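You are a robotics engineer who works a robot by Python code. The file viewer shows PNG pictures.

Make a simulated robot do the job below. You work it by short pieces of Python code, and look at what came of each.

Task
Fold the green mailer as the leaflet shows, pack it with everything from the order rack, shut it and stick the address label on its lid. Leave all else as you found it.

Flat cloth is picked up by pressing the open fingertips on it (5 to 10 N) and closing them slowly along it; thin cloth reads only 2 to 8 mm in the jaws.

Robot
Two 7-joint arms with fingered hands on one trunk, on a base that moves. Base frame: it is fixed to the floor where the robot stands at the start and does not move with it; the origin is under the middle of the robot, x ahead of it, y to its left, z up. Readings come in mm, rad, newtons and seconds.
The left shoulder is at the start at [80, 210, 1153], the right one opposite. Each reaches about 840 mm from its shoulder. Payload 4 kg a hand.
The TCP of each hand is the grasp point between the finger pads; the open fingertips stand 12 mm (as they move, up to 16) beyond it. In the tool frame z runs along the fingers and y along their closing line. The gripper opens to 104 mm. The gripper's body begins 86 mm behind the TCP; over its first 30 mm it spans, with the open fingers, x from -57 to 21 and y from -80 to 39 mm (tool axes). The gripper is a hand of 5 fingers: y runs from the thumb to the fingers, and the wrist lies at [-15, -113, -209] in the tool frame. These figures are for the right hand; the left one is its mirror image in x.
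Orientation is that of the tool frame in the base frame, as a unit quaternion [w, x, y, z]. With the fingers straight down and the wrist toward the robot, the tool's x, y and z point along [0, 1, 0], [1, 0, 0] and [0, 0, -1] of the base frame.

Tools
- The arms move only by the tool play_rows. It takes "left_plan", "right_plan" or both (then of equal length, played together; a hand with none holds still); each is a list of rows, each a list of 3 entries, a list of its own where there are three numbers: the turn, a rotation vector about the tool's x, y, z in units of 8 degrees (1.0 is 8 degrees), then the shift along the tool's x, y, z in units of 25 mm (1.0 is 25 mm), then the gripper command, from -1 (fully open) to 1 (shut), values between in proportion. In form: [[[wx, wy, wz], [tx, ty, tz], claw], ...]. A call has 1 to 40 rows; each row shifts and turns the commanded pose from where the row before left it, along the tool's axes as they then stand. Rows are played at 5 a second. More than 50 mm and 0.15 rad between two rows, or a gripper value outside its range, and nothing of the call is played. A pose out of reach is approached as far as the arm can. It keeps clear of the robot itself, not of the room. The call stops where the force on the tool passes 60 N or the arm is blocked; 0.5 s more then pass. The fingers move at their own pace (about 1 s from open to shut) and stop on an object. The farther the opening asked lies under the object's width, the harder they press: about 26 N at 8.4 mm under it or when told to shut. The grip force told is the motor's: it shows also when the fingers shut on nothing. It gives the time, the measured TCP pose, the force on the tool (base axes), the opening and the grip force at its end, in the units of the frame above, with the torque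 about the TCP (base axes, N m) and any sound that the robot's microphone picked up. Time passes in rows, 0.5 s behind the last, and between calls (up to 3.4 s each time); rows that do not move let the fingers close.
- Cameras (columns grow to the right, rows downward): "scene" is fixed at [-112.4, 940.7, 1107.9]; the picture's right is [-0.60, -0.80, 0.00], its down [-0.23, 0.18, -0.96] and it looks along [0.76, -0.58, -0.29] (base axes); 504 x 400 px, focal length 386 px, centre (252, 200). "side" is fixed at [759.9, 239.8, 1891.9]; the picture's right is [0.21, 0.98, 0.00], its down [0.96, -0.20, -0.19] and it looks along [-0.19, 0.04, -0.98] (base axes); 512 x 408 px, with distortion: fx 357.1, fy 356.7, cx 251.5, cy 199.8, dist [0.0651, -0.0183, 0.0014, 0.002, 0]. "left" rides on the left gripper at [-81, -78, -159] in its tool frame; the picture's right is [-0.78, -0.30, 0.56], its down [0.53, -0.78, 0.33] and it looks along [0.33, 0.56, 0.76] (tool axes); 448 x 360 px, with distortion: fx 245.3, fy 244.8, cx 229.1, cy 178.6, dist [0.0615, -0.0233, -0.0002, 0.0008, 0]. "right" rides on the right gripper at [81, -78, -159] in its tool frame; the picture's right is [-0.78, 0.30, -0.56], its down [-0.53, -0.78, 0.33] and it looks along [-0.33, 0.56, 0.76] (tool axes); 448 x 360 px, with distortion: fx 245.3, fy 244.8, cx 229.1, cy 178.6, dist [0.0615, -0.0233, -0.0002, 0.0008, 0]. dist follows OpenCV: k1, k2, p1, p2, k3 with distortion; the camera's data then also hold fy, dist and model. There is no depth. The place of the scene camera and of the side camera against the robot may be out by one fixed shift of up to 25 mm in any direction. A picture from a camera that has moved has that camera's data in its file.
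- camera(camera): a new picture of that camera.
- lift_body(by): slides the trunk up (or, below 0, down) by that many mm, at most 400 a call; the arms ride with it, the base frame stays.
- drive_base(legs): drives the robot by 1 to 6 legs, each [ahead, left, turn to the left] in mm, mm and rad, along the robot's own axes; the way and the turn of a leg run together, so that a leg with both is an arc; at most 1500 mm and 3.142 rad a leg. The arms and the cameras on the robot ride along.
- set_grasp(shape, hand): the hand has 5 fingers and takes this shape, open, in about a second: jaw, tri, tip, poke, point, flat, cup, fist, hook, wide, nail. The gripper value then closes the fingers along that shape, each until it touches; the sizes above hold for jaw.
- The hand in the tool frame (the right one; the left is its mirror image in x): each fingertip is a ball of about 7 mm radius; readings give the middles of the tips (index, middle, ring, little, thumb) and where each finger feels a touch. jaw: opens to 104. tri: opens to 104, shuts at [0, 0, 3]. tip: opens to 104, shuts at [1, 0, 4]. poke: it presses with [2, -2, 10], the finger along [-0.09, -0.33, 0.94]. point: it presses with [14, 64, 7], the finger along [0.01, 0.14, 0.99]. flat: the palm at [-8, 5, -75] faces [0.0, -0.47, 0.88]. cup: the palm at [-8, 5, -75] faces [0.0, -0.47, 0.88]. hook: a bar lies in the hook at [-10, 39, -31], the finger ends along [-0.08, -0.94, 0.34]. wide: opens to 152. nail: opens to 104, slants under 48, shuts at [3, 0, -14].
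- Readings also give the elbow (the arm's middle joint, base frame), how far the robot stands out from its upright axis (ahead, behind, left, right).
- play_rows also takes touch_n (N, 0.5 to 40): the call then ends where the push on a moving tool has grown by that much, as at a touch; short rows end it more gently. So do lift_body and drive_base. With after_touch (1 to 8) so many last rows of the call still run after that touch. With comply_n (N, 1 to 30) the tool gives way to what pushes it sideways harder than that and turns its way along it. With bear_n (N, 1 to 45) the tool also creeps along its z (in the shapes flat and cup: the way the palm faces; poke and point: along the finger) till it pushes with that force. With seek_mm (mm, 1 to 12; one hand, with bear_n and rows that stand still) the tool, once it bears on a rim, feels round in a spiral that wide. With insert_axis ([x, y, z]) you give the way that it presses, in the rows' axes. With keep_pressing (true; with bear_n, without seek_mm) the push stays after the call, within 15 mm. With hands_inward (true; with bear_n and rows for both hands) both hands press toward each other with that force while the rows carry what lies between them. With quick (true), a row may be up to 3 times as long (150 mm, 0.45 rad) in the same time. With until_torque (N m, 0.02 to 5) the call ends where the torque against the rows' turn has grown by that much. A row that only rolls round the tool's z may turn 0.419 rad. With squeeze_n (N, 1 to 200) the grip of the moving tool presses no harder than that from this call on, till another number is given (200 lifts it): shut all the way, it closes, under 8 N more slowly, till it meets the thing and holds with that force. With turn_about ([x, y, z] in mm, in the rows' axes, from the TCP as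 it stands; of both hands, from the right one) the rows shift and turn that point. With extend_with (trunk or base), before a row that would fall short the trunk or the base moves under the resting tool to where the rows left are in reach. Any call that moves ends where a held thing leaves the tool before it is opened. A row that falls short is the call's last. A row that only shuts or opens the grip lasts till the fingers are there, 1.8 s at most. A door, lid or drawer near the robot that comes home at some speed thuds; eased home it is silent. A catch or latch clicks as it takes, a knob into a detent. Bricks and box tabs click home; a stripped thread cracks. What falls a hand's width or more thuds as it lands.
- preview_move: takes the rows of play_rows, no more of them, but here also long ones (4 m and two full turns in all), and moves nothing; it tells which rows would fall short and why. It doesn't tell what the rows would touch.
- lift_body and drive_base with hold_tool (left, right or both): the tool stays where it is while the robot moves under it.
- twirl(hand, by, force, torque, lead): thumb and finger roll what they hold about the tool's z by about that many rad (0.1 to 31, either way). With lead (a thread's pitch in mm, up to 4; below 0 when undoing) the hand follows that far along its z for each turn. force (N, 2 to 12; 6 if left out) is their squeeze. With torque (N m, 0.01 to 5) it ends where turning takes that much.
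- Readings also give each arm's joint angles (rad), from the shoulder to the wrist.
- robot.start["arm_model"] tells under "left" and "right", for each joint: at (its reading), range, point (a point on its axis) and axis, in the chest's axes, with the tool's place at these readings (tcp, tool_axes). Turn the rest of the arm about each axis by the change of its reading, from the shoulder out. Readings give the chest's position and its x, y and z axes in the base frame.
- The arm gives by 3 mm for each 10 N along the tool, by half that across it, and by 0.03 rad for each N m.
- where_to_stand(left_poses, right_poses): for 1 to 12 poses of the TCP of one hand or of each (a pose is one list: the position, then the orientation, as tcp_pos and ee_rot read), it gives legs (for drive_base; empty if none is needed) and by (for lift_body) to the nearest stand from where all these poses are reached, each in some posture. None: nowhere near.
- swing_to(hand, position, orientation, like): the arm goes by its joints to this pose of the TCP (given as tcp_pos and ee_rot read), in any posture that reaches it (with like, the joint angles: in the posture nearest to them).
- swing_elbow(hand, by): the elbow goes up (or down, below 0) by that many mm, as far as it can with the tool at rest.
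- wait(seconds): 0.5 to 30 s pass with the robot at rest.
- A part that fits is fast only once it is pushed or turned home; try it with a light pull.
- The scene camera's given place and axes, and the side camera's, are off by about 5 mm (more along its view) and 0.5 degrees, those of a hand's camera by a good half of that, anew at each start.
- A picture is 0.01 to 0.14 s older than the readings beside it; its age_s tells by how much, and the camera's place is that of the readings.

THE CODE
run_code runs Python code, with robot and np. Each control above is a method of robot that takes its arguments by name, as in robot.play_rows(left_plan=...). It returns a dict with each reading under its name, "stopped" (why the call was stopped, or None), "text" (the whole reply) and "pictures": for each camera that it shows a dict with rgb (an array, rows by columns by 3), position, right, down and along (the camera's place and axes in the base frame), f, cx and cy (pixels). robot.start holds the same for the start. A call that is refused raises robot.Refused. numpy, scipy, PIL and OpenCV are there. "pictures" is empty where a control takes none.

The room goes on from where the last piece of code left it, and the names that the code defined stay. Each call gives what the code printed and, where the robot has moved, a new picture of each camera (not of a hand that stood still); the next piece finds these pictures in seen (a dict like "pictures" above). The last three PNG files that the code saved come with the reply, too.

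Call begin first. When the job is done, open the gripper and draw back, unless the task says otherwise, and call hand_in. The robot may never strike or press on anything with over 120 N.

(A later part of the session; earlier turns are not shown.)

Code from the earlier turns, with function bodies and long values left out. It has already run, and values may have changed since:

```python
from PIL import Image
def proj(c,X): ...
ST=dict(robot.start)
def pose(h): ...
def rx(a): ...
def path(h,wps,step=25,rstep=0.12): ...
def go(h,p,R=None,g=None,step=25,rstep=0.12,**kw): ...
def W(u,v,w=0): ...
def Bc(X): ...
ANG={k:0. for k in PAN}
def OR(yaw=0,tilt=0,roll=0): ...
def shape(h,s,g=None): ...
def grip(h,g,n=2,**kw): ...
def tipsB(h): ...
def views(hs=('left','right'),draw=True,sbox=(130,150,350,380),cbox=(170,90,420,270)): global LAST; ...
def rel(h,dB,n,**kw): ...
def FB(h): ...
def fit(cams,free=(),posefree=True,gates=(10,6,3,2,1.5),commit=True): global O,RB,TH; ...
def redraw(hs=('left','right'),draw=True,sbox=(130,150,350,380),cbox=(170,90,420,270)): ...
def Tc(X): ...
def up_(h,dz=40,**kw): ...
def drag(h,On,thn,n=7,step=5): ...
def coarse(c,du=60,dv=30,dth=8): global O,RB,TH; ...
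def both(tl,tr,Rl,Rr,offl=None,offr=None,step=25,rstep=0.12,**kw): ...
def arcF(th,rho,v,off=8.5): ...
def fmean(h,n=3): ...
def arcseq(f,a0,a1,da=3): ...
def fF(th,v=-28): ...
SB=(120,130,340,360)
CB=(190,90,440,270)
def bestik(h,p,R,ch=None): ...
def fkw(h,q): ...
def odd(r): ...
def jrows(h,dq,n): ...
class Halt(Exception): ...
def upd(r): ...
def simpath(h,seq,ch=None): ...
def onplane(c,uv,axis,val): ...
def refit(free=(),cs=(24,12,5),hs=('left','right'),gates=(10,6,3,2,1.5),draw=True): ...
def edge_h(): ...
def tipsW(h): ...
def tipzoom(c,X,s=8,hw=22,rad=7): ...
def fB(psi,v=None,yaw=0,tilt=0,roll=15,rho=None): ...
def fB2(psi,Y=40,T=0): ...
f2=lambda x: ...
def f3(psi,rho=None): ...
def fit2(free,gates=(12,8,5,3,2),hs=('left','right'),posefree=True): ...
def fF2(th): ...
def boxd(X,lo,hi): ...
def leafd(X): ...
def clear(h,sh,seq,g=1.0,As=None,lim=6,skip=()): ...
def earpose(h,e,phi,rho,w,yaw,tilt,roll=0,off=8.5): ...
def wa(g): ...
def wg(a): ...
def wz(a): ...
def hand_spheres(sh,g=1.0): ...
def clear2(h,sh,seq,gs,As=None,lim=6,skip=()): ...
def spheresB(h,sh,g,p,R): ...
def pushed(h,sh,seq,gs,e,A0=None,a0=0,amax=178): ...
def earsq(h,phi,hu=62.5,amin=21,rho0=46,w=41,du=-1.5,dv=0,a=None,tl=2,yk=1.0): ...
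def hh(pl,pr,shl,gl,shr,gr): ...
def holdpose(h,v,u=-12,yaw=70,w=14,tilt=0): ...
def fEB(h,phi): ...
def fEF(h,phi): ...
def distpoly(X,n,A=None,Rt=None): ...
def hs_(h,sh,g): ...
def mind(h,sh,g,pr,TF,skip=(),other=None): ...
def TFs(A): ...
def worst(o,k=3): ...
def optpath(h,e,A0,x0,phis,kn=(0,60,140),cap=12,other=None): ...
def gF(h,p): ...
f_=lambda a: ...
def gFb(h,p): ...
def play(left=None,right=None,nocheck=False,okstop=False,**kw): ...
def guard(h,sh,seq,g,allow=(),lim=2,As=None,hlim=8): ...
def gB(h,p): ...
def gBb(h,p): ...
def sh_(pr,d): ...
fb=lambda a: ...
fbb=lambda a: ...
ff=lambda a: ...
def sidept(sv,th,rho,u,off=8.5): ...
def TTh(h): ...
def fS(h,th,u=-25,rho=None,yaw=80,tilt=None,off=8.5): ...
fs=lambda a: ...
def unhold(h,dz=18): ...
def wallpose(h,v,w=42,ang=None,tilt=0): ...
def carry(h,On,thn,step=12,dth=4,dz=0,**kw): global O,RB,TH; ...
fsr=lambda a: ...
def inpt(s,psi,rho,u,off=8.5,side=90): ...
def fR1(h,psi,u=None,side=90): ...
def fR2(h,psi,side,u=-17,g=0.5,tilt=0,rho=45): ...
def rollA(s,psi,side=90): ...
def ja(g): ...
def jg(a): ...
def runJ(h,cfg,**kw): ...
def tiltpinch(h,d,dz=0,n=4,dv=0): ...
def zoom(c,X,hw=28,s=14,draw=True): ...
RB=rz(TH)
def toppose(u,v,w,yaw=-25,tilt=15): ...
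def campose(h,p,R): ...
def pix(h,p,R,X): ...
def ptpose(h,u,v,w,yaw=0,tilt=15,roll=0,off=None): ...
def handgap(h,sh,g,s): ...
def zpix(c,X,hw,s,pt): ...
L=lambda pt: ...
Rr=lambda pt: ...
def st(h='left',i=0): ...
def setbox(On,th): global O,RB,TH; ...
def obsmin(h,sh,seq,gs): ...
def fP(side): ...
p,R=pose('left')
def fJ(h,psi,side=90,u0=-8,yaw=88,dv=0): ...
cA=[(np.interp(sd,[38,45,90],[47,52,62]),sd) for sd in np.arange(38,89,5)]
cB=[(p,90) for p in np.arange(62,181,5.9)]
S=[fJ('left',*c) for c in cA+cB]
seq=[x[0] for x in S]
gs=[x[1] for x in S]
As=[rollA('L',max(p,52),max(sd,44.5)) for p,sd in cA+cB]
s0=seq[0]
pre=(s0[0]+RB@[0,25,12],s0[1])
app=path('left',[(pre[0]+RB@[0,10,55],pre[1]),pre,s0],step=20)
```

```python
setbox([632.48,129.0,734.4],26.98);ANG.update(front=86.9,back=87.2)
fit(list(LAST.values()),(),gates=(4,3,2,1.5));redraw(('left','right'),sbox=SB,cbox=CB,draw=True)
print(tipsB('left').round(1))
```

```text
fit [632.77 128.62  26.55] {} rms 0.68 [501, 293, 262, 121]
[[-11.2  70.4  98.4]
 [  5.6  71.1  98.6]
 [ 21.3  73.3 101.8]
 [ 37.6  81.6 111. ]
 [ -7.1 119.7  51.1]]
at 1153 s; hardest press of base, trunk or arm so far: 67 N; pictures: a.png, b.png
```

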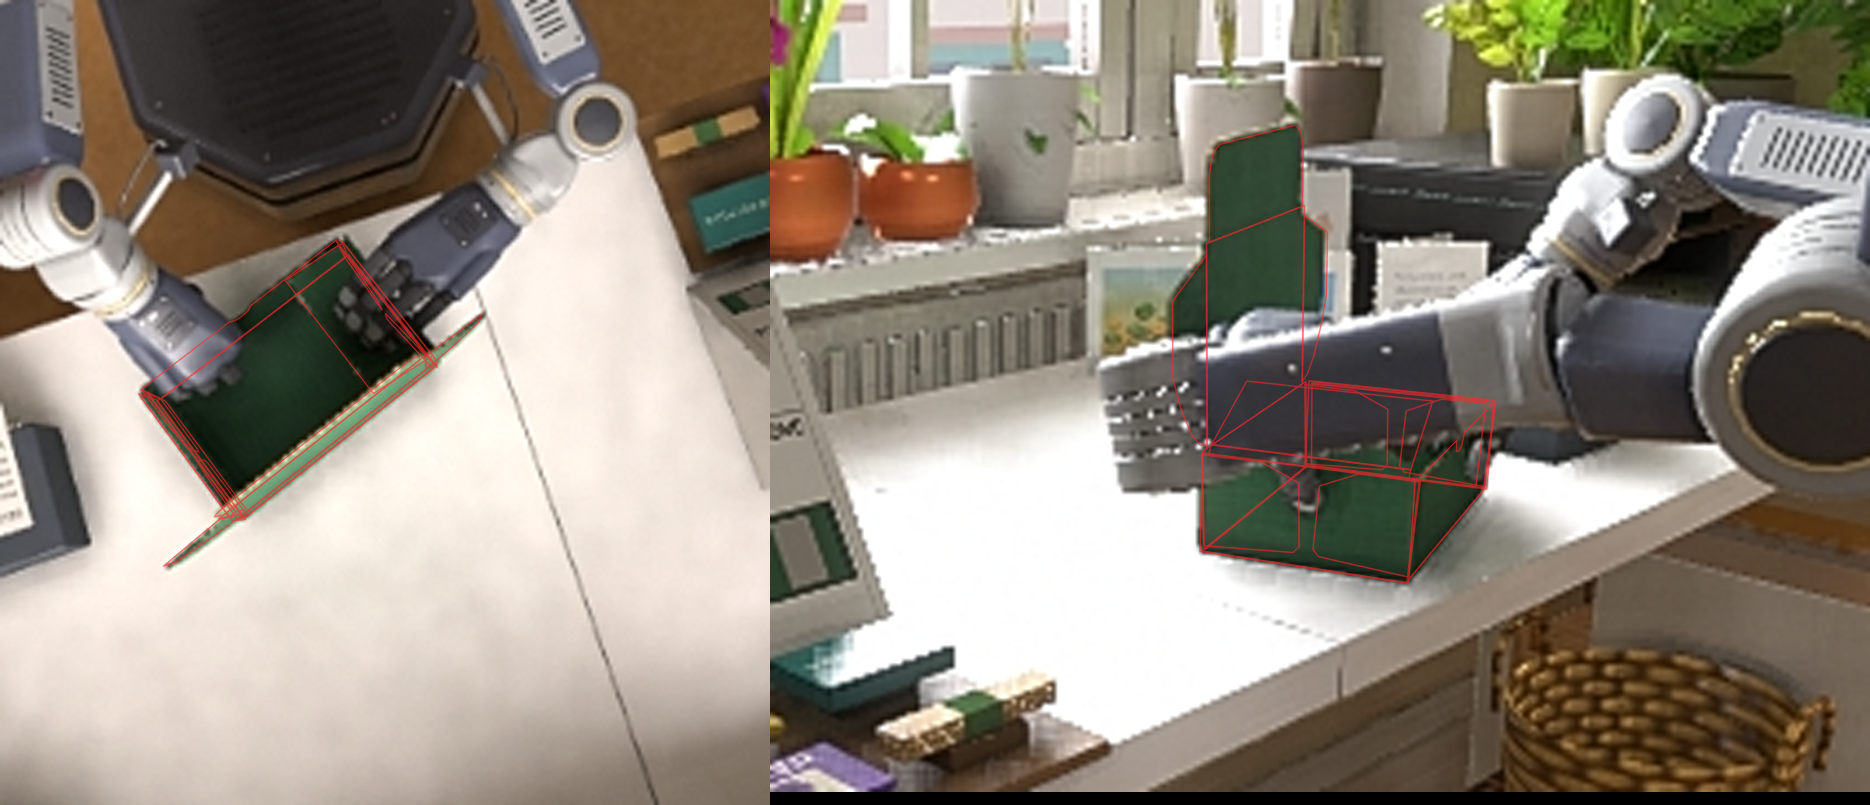

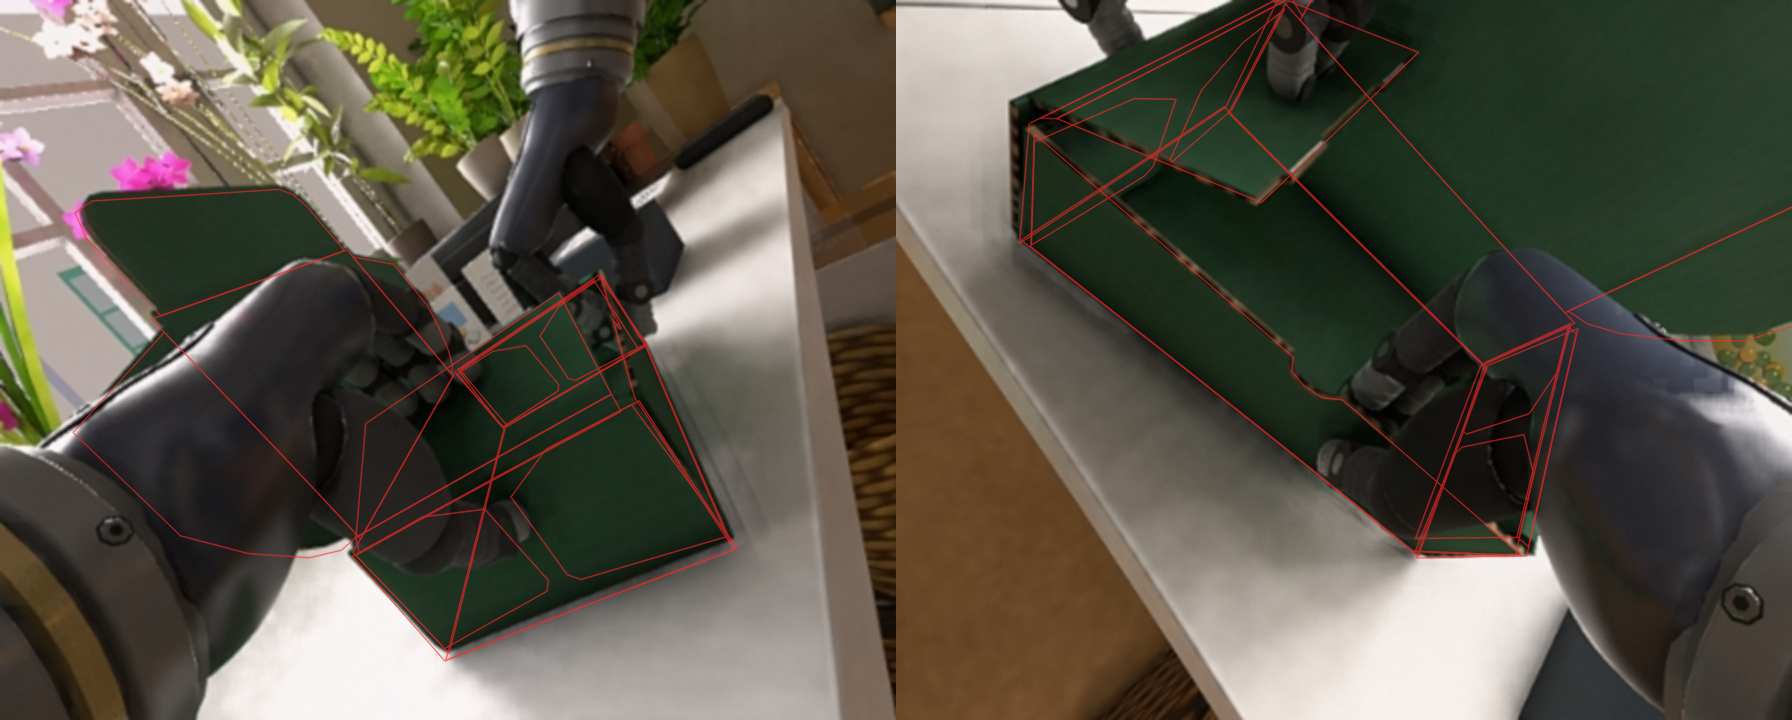

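```python
for a,b in ((62,92),(92,122),(122,152)):
    runJ('left',[(p,90) for p in np.arange(a+5,b+1,5)])
    if np.linalg.norm(FB('left'))>12: break
ANG.update(rollA('L',b,90))
views(sbox=SB,cbox=CB)
```

```text
(np.int64(92), 90) [[2.3, 61.9, 74.1], [-8.2, 115.6, 47.7]] [0.4  2.82 2.6 ] 1.3 [[-5.6, 25.3, 10.2], [8.8, 27.8, 12.3], None, None, [0.9, -24.4, 6.4]] [-1.56 -3.58  0.1 ]
(np.int64(122), 90) [[3.5, 63.7, 53.1], [-9.2, 115.3, 45.6]] [-0.36  2.64  3.4 ] 5.0 [[-6.0, 20.6, 7.9], [15.0, 26.0, 12.3], None, None, [0.3, -19.2, 3.8]] [-0.94 -1.88 -0.3 ]
(np.int64(152), 90) [[3.8, 76.3, 36.6], [-7.4, 114.7, 35.8]] [1.12 4.92 6.1 ] 11.7 [[-5.8, 13.0, 5.3], None, None, None, [0.4, -13.0, 2.2]] [-0.8  -3.18  0.3 ]
at 1158 s; hardest press of base, trunk or arm so far: 67 N; pictures: scene, left, side, a.png, b.png
```

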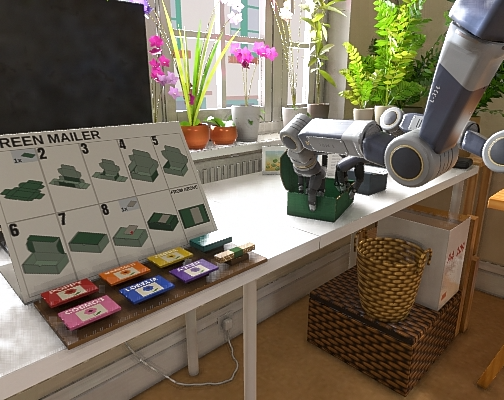

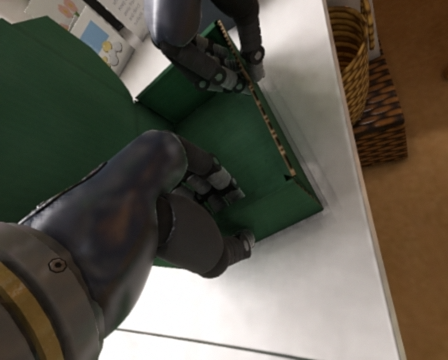

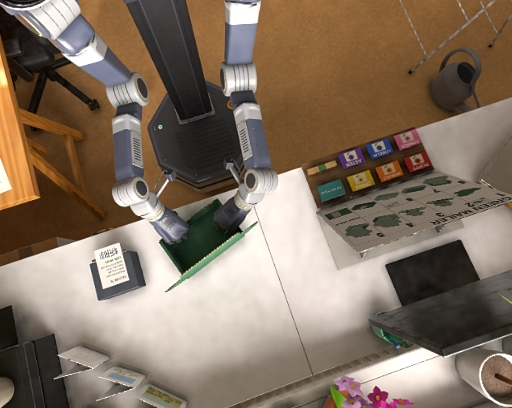

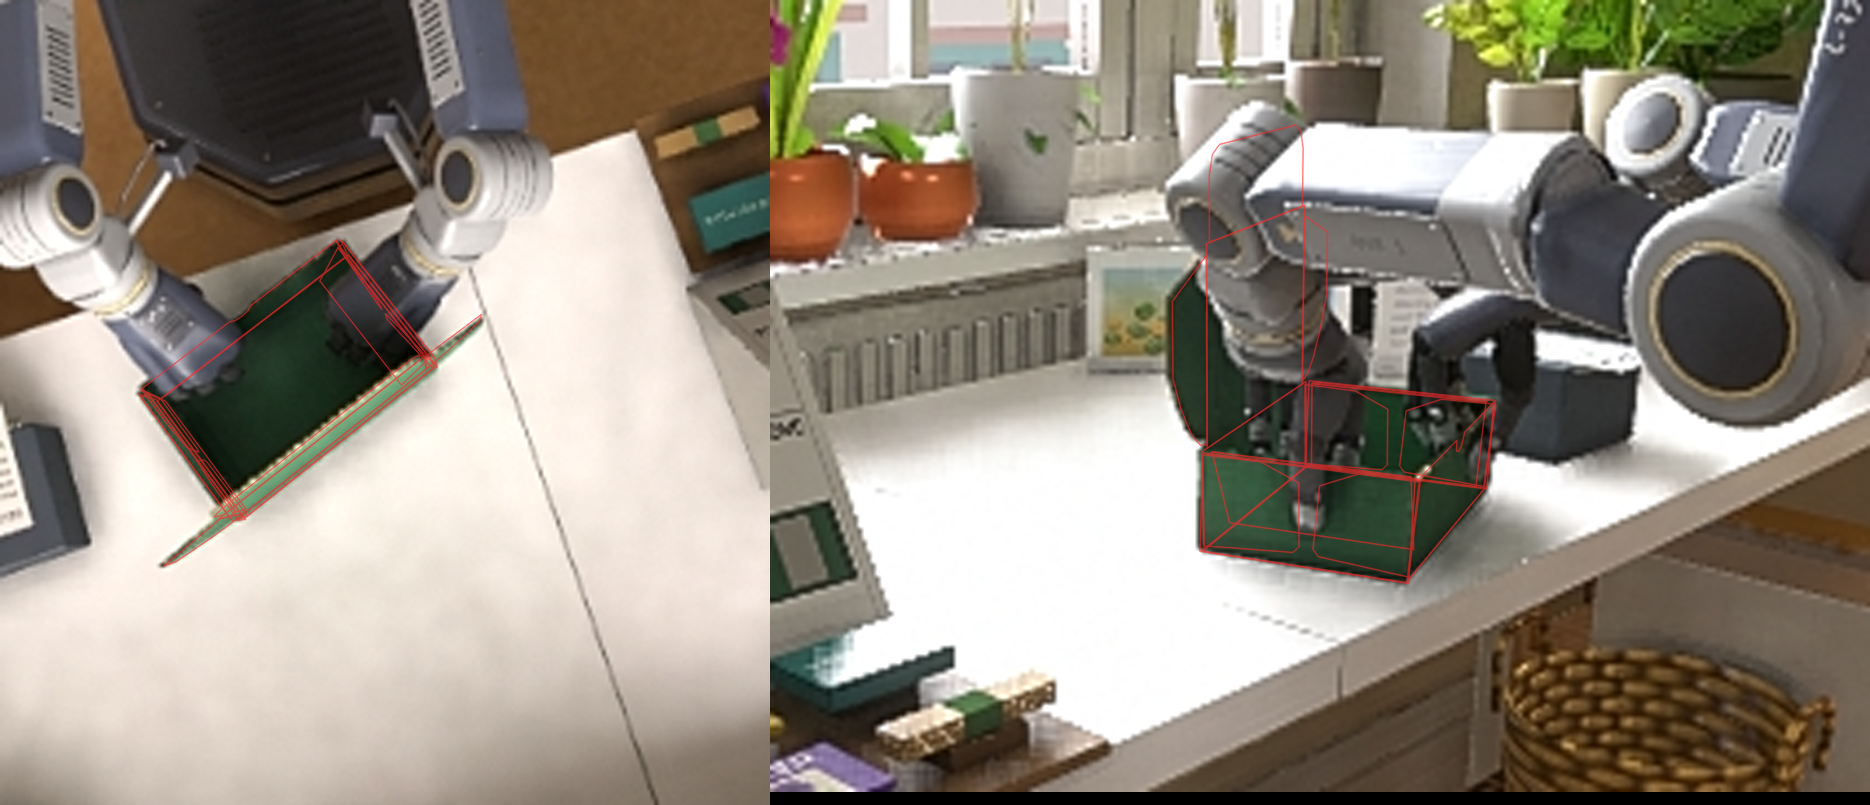

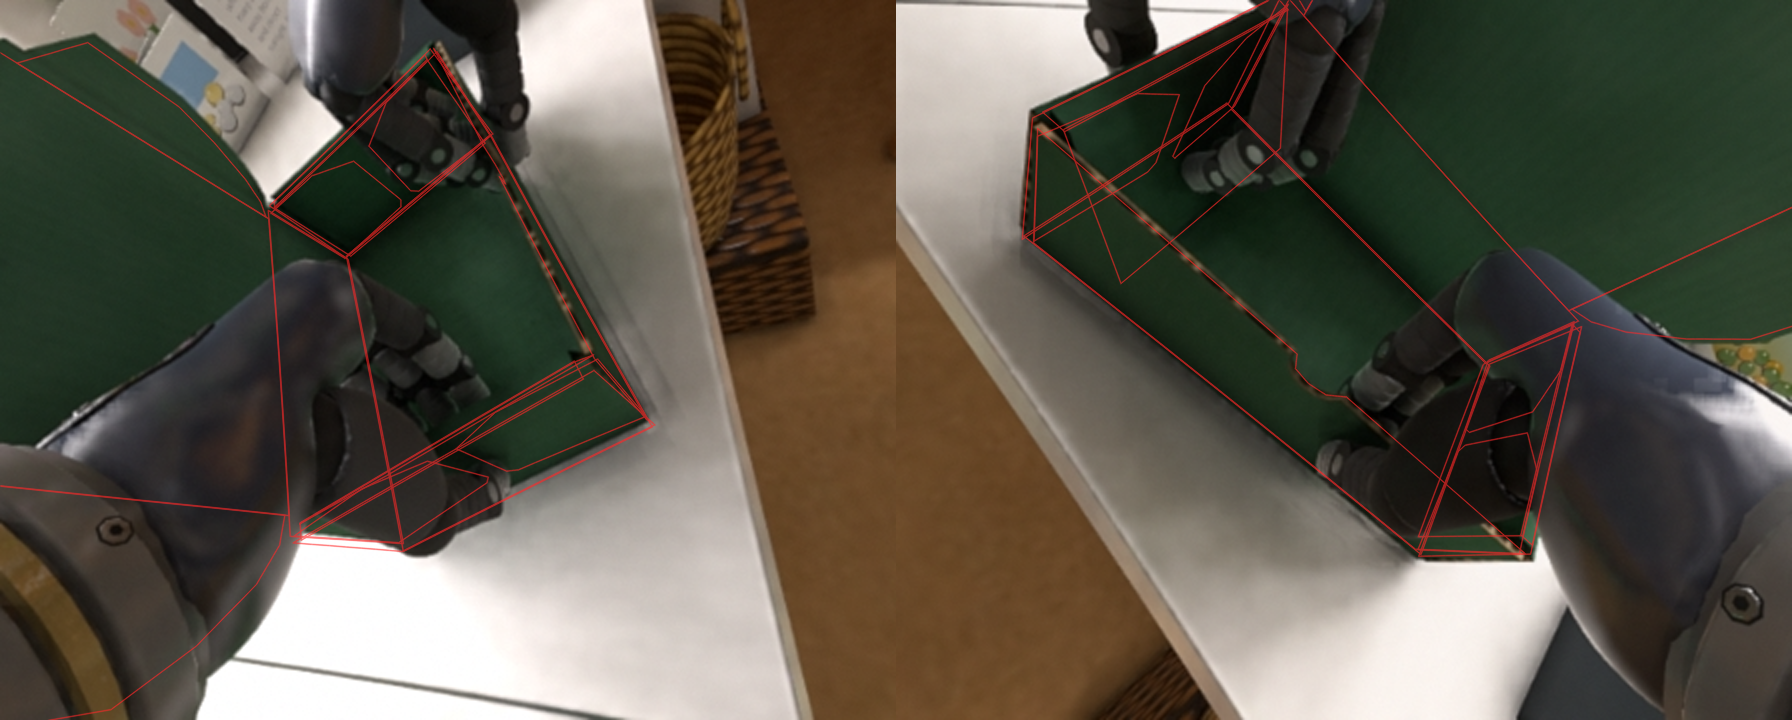

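```python
runJ('left',[(p,90) for p in (156,160,164,168)],dv=1.2)
runJ('left',[(p,90) for p in (171,174,177,180)],dv=1.2)
print(ST['left_width'])
grip('left',1,4,squeeze_n=20);print(ST['left_width'],FB('left'),tipsB('left').round(1))
ANG.update(rollA('L',180,90));ANG.update(earFL=90,earBL=90)
views(sbox=SB,cbox=CB)
```

```text
(168, 90) [[3.0, 79.5, 32.7], [-9.0, 113.8, 34.2]] [-0.13  0.4  11.6 ] 17.1 [[-5.4, 11.8, 4.6], [12.8, 12.8, 5.6], [26.9, 11.1, 0.7], None, [-0.5, -10.1, 1.3]] [ 0.22 -1.79 -0.1 ]
(180, 90) [[3.6, 83.2, 32.1], [-7.2, 114.2, 34.1]] [-2.15 -5.19 19.8 ] 26.3 [[-6.5, 12.4, 4.1], [12.1, 13.9, 7.4], [28.0, 12.7, 2.5], None, [-0.6, -8.8, 1.7]] [ 1.3   0.36 -0.4 ]
20.3
20.9 [-2.55 -5.1  20.2 ] [[-12.7  84.2  32. ]
 [  3.4  83.7  32.2]
 [ 20.8  83.9  35.4]
 [ 36.1  85.9  47.3]
 [ -7.3 114.7  34. ]]
at 1162 s; hardest press of base, trunk or arm so far: 67 N; pictures: scene, left, side, a.png, b.png
```

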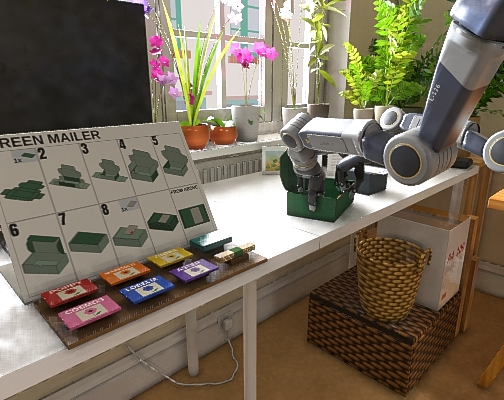

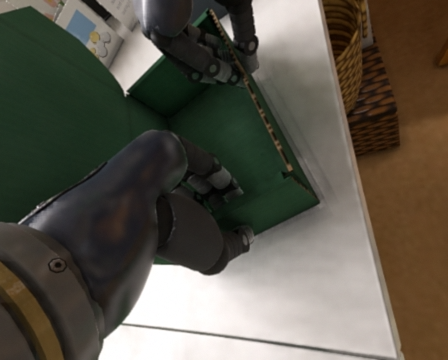

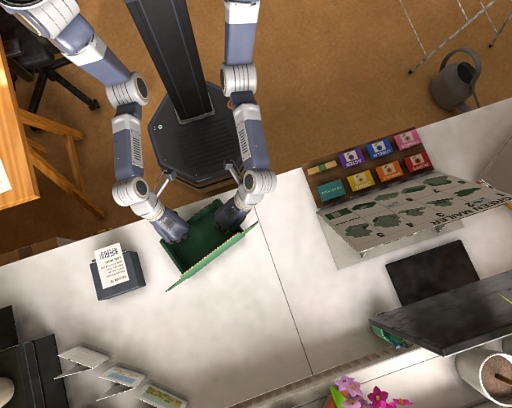

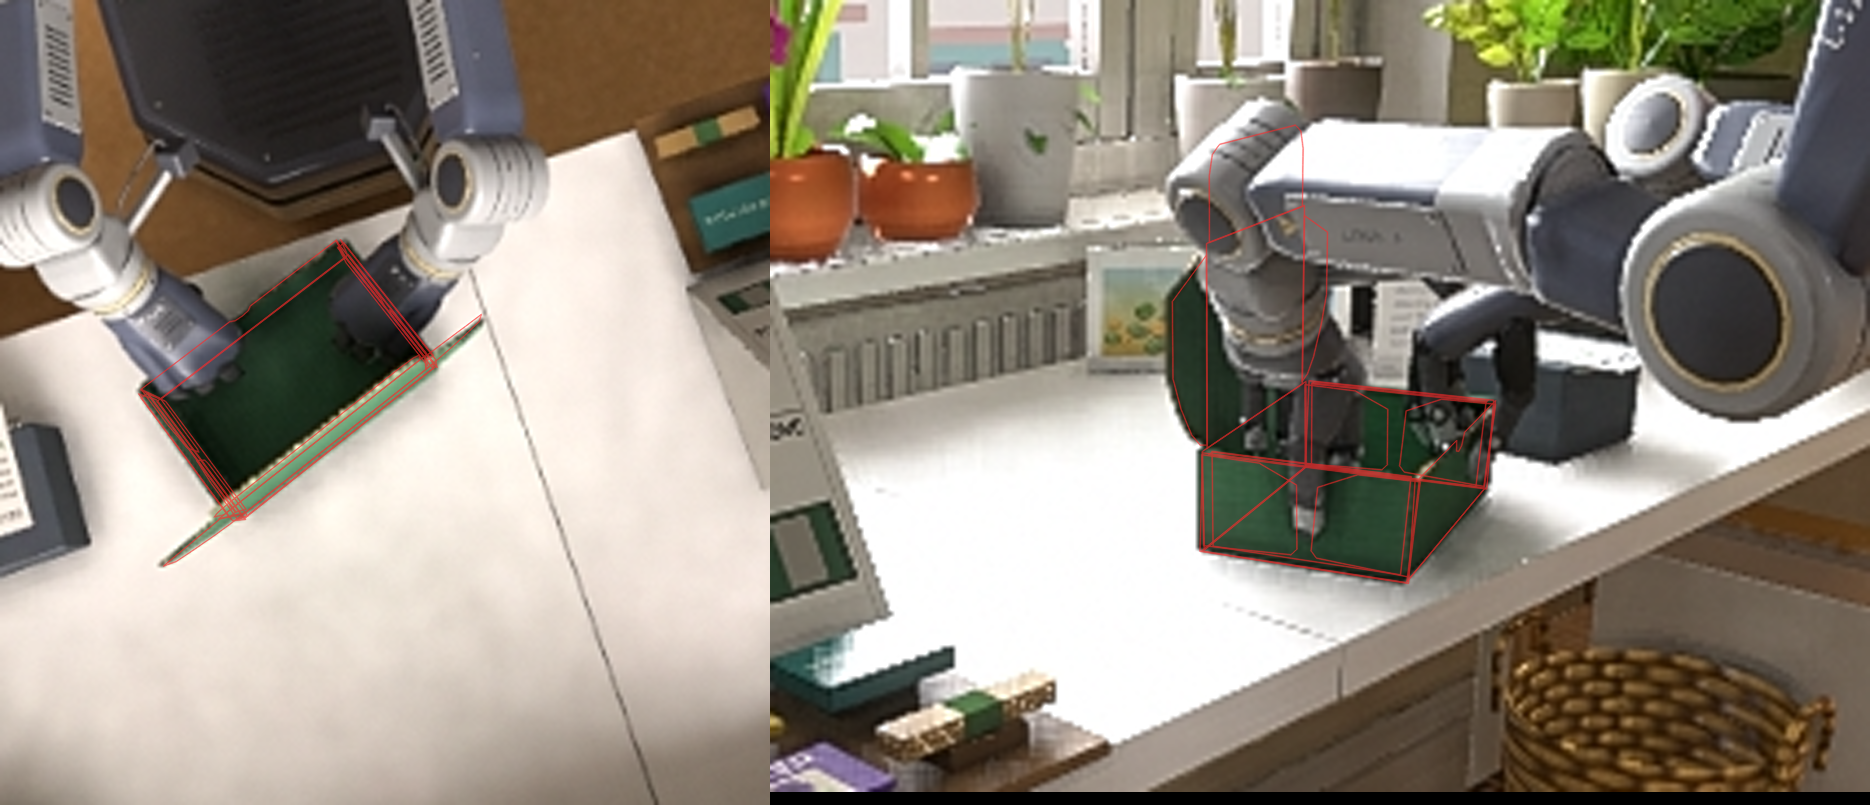

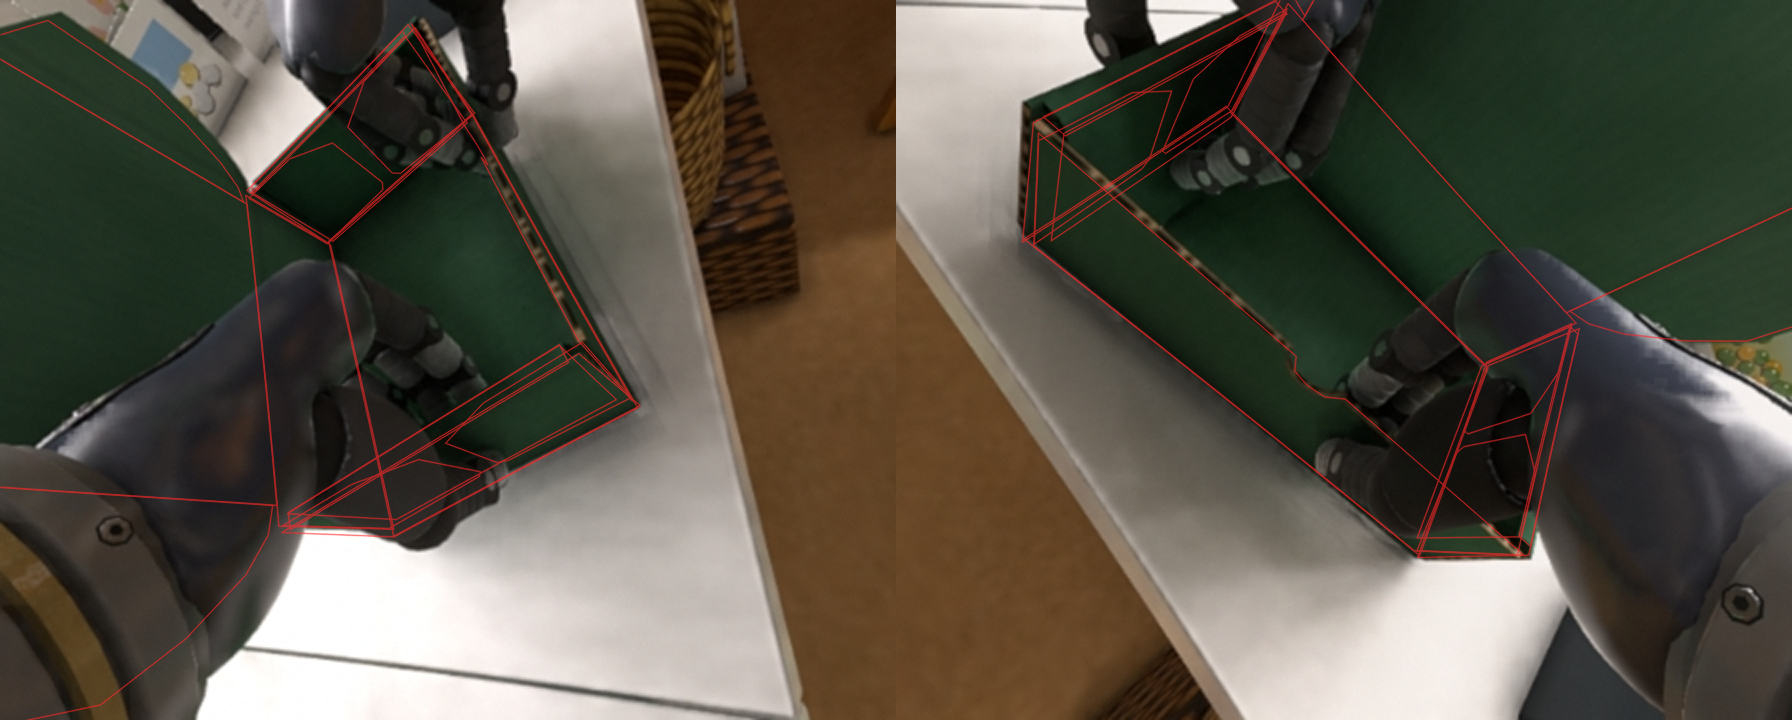

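```python
grip('left',1,2,squeeze_n=200)
for k in range(6):
    r=rel('left',[0.3,-0.4,2],2);print(ST['left_width'],FB('left').round(1),FB('right').round(1),tipsB('left')[[1,4]].round(1).tolist(),ST['left_finger_force'])
    if FB('left')[2]<4:break
views(sbox=SB,cbox=CB)
```

```text
20.3 [-1.8 -3.7 19.6] [ 1.3  0.6 -0.2] [[4.1, 84.3, 32.3], [-6.6, 115.3, 34.2]] 26.6
20.2 [-3.  -5.3 15.5] [ 1.1  0.4 -0.5] [[4.2, 83.7, 32.5], [-6.4, 115.2, 34.1]] 25.8
19.8 [-1.4 -3.5 11.8] [ 0.8  0.6 -0.4] [[3.8, 82.8, 31.2], [-7.8, 115.9, 33.5]] 26.0
19.7 [-1.3 -2.7  9.7] [1.5 0.7 0.6] [[3.8, 83.0, 31.2], [-7.8, 116.2, 33.6]] 26.3
19.8 [-1.4 -2.6  5.5] [0.7 2.1 0.5] [[4.2, 84.9, 32.2], [-7.5, 118.0, 34.7]] 26.0
19.3 [-2.  -2.7  2.9] [0.3 1.7 0.9] [[4.0, 85.2, 32.5], [-8.3, 117.8, 34.8]] 26.1
at 1166 s; hardest press of base, trunk or arm so far: 67 N; pictures: scene, side, a.png, b.png
```

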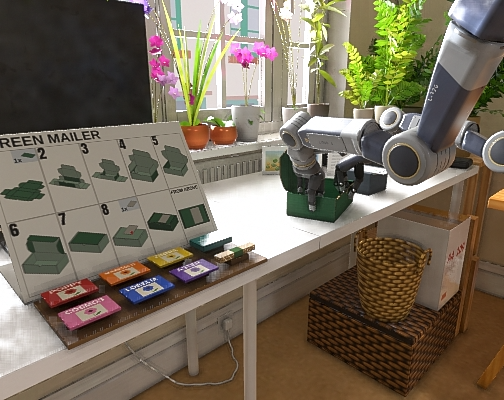

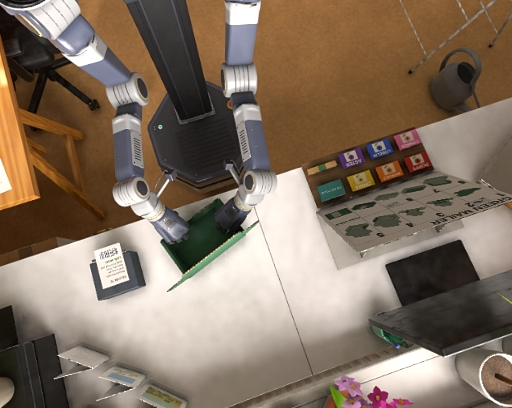

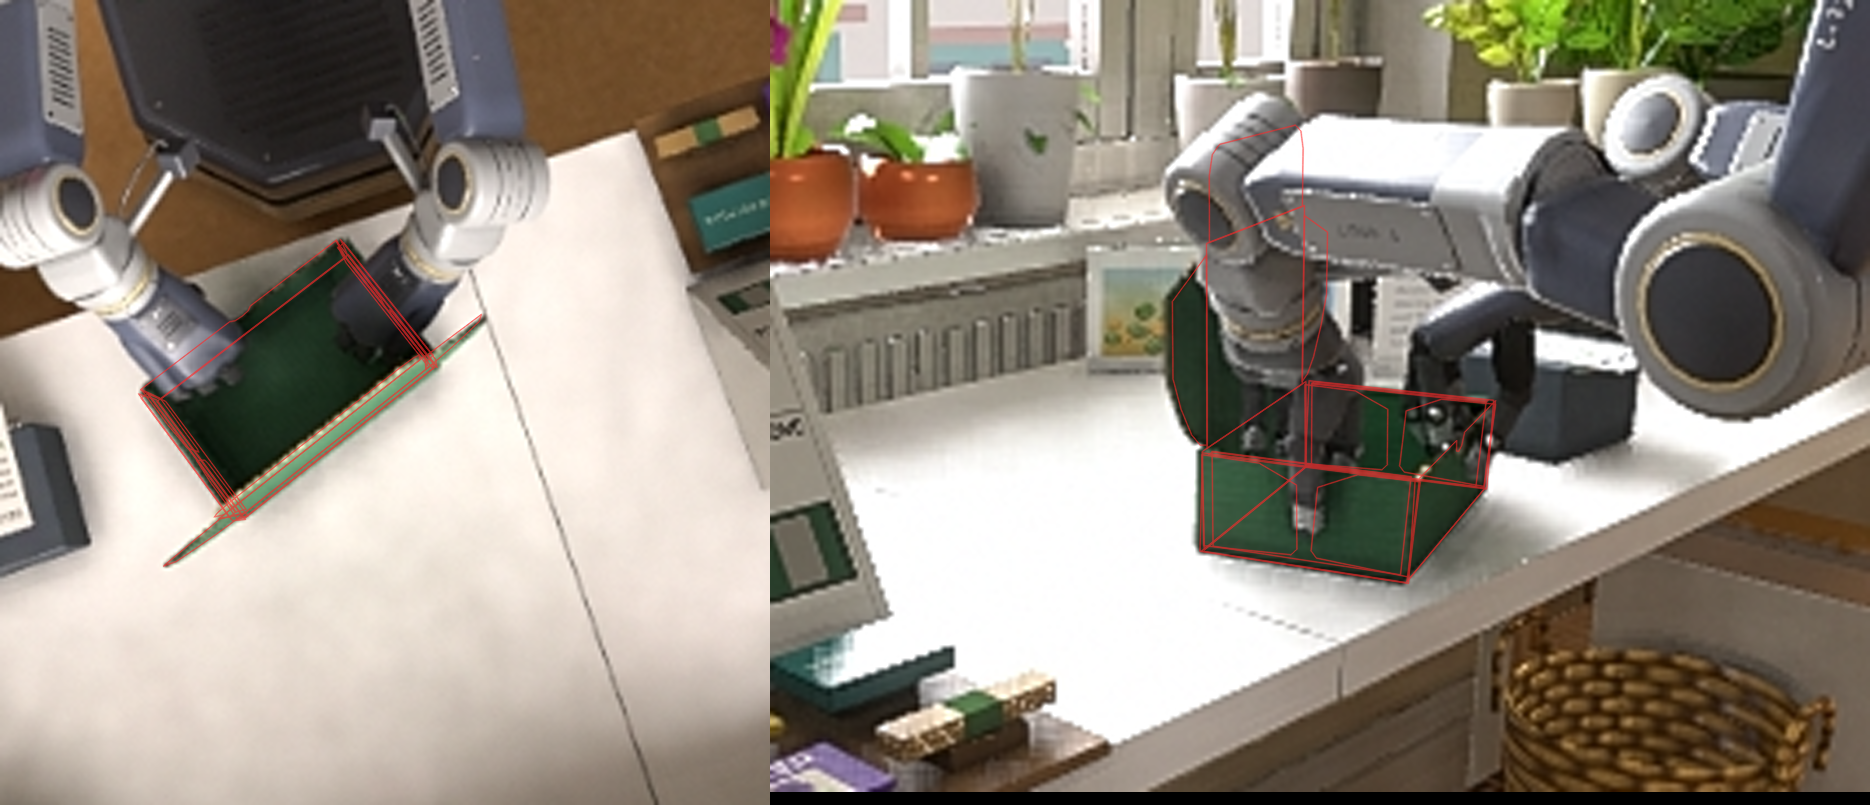

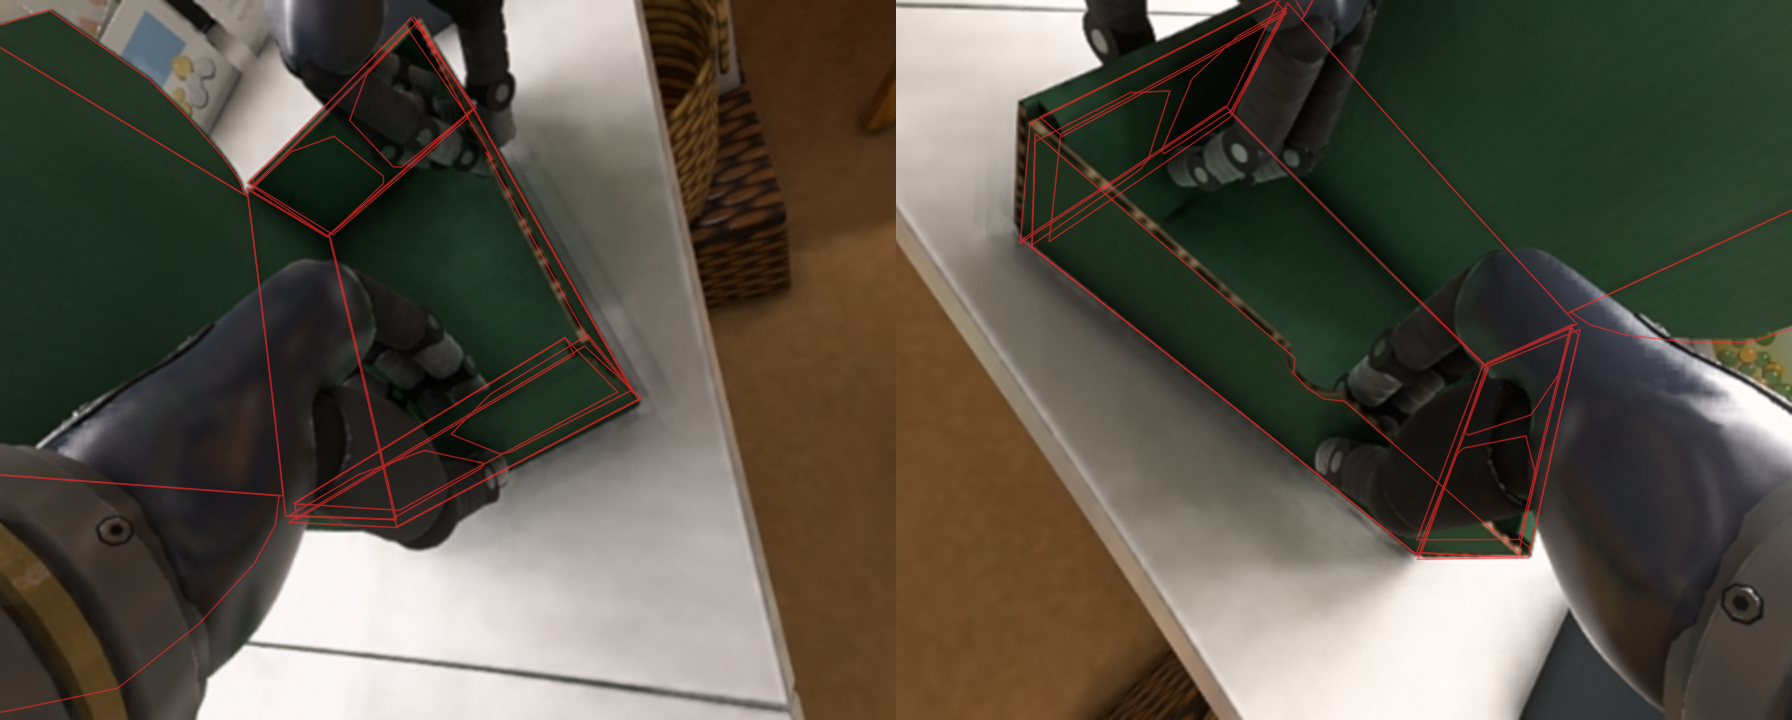

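```python
def zz(c,X,hw,s,gam=0.45):
    x,y=np.round(np.ravel(proj(c,X))[:2]).astype(int);H_,W_=c['rgb'].shape[:2]
    x=int(np.clip(x,hw,W_-hw));y=int(np.clip(y,hw,H_-hw))
    im=c['rgb'][y-hw:y+hw,x-hw:x+hw].astype(float);im=np.clip(im/np.percentile(im,92),0,1)**gam*255
    return np.array(Image.fromarray(im.astype(np.uint8)).resize((2*hw*s,2*hw*s),Image.BICUBIC))
Image.fromarray(np.hstack([zz(LAST['right'],W(-25,95,30),60,8,0.8),zz(LAST['left'],W(-45,100,45),60,8,0.8)])).save('a.png')
Image.fromarray(np.hstack([zz(LAST['right'],W(-60,104,60),24,20,0.8),zz(LAST['left'],W(-60,104,60),24,20,0.8)])).save('b.png')
```

```text
at 1166 s; hardest press of base, trunk or arm so far: 67 N; pictures: a.png, b.png
```

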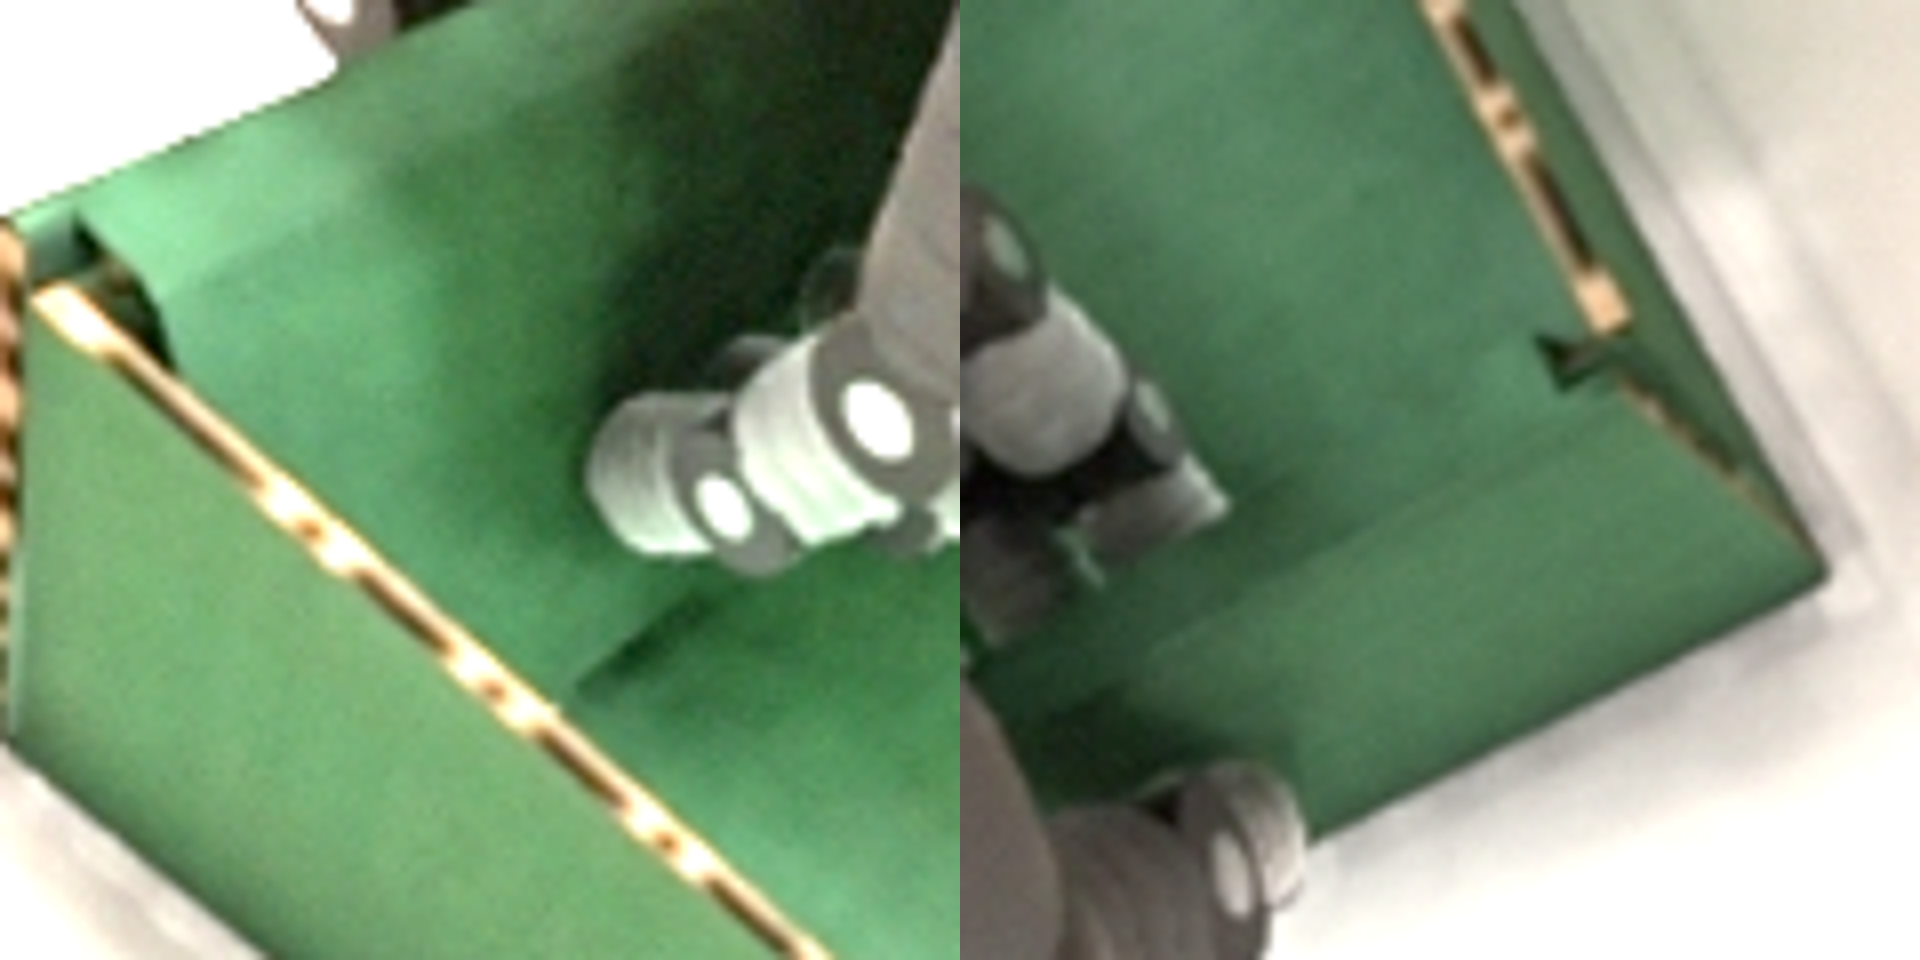

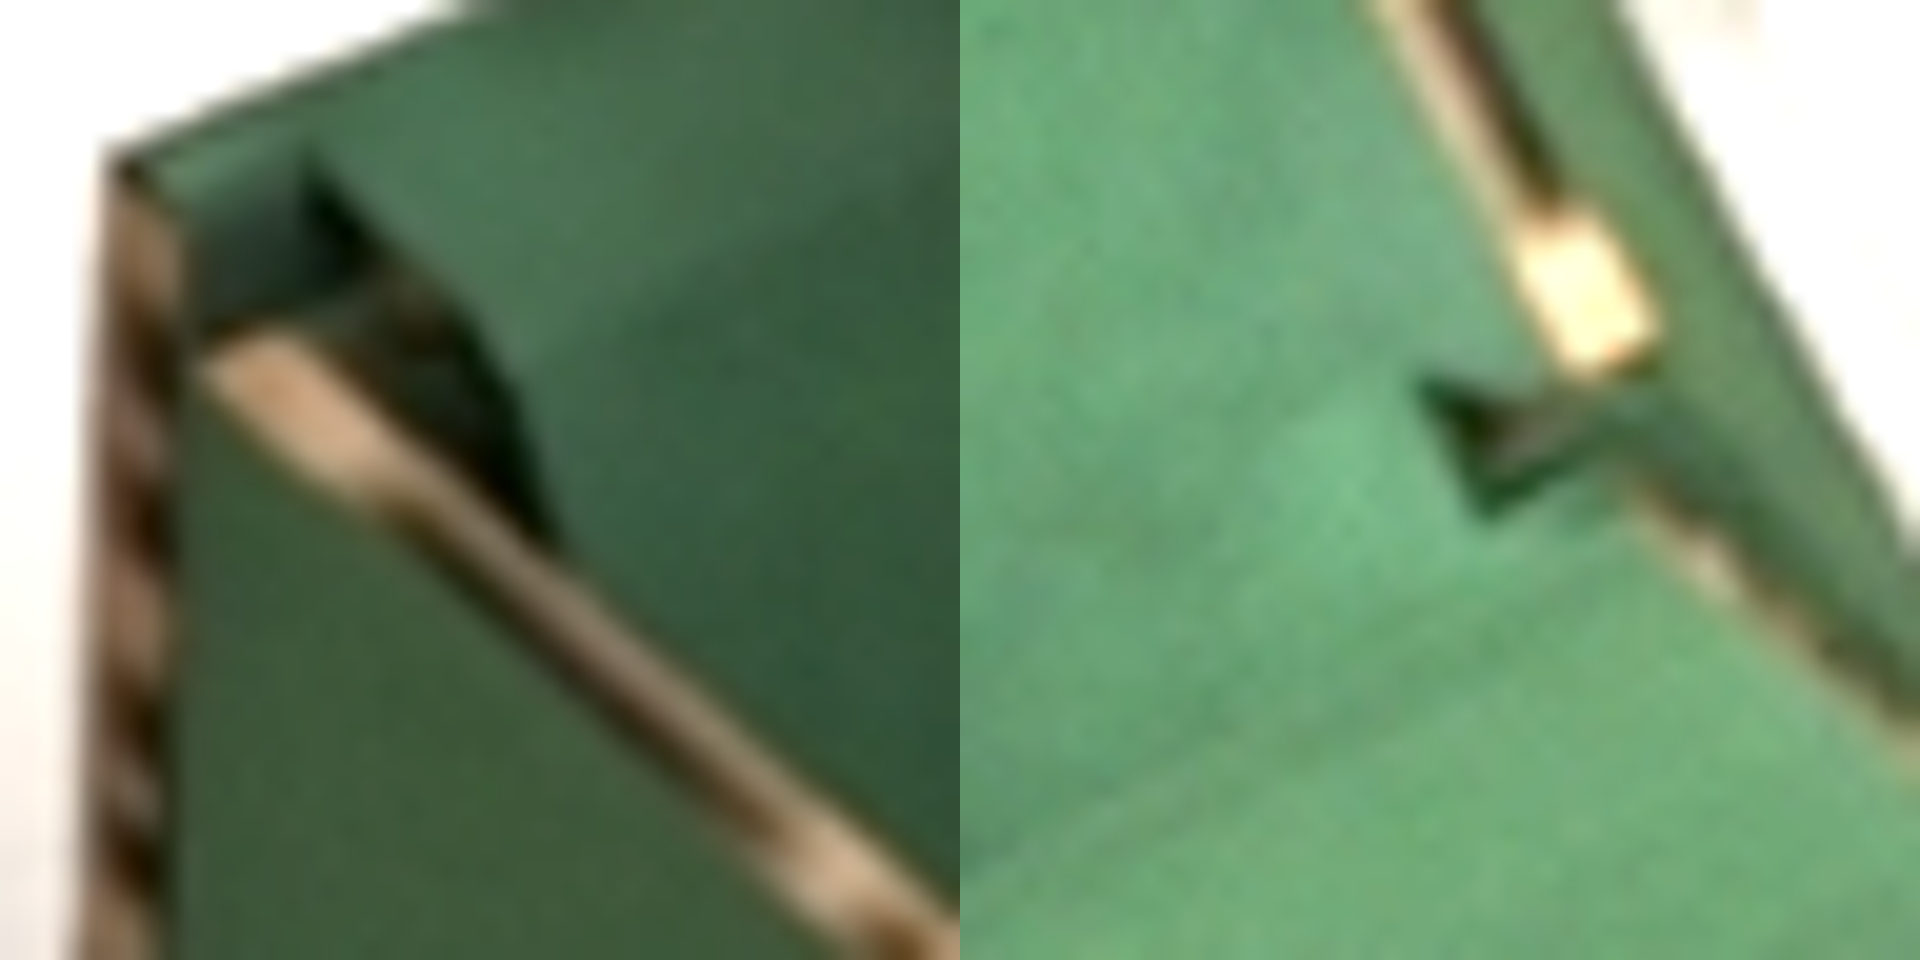

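```python
def tiltabout(h,deg,piv,n=2,dB=(0,0,0)):
    p,R=pose(h);seq=[]
    for k in range(1,n+1):
        R2=R@rx(-deg*k/n);seq.append((p+R@piv-R2@piv+RB@np.array(dB)*k/n,R2))
    return play(**{h:seq},quiet=True,okstop=True)
for k in range(6):
    piv=np.array(ST['left_fingertips'][4])
    r=tiltabout('left',2.5,piv);print(ST['left_width'],FB('left').round(1),FB('right').round(1),tipsB('left')[[1,4]].round(1).tolist(),ST['left_finger_force'])
    if ST['left_width']<12 or 'click' in r['text']:break
views(sbox=SB,cbox=CB)
Image.fromarray(np.hstack([zz(LAST['right'],W(-25,95,30),60,8,0.8),zz(LAST['left'],W(-45,100,45),60,8,0.8)])).save('c.png')
```

```text
18.9 [-1.7 -2.7  1.7] [2.1 0.1 0.9] [[4.8, 85.5, 33.5], [-7.3, 116.8, 34.5]] 26.2
18.9 [-2.4 -1.3  1.8] [2.2 0.7 0. ] [[4.6, 85.6, 34.7], [-7.6, 117.1, 35.0]] 26.2
18.2 [-1.8 -0.5  0.1] [ 2.7  0.2 -1.2] [[5.5, 88.5, 34.6], [-8.3, 115.1, 33.4]] 25.8
17.8 [-1.8  0.4  0.8] [ 1.7 -0.4  0.1] [[4.9, 89.4, 34.9], [-8.2, 115.1, 33.4]] 26.3
17.0 [-1.1  0.3  0.3] [ 0.6 -1.4  0.5] [[5.7, 90.4, 37.8], [-5.6, 115.5, 34.6]] 26.1
16.4 [-1.3  2.2 -0.1] [ 1.2 -3.   0.1] [[3.9, 92.5, 37.8], [-7.6, 115.6, 35.3]] 25.5
at 1170 s; hardest press of base, trunk or arm so far: 67 N; pictures: scene, left, side, a.png, b.png, c.png
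```

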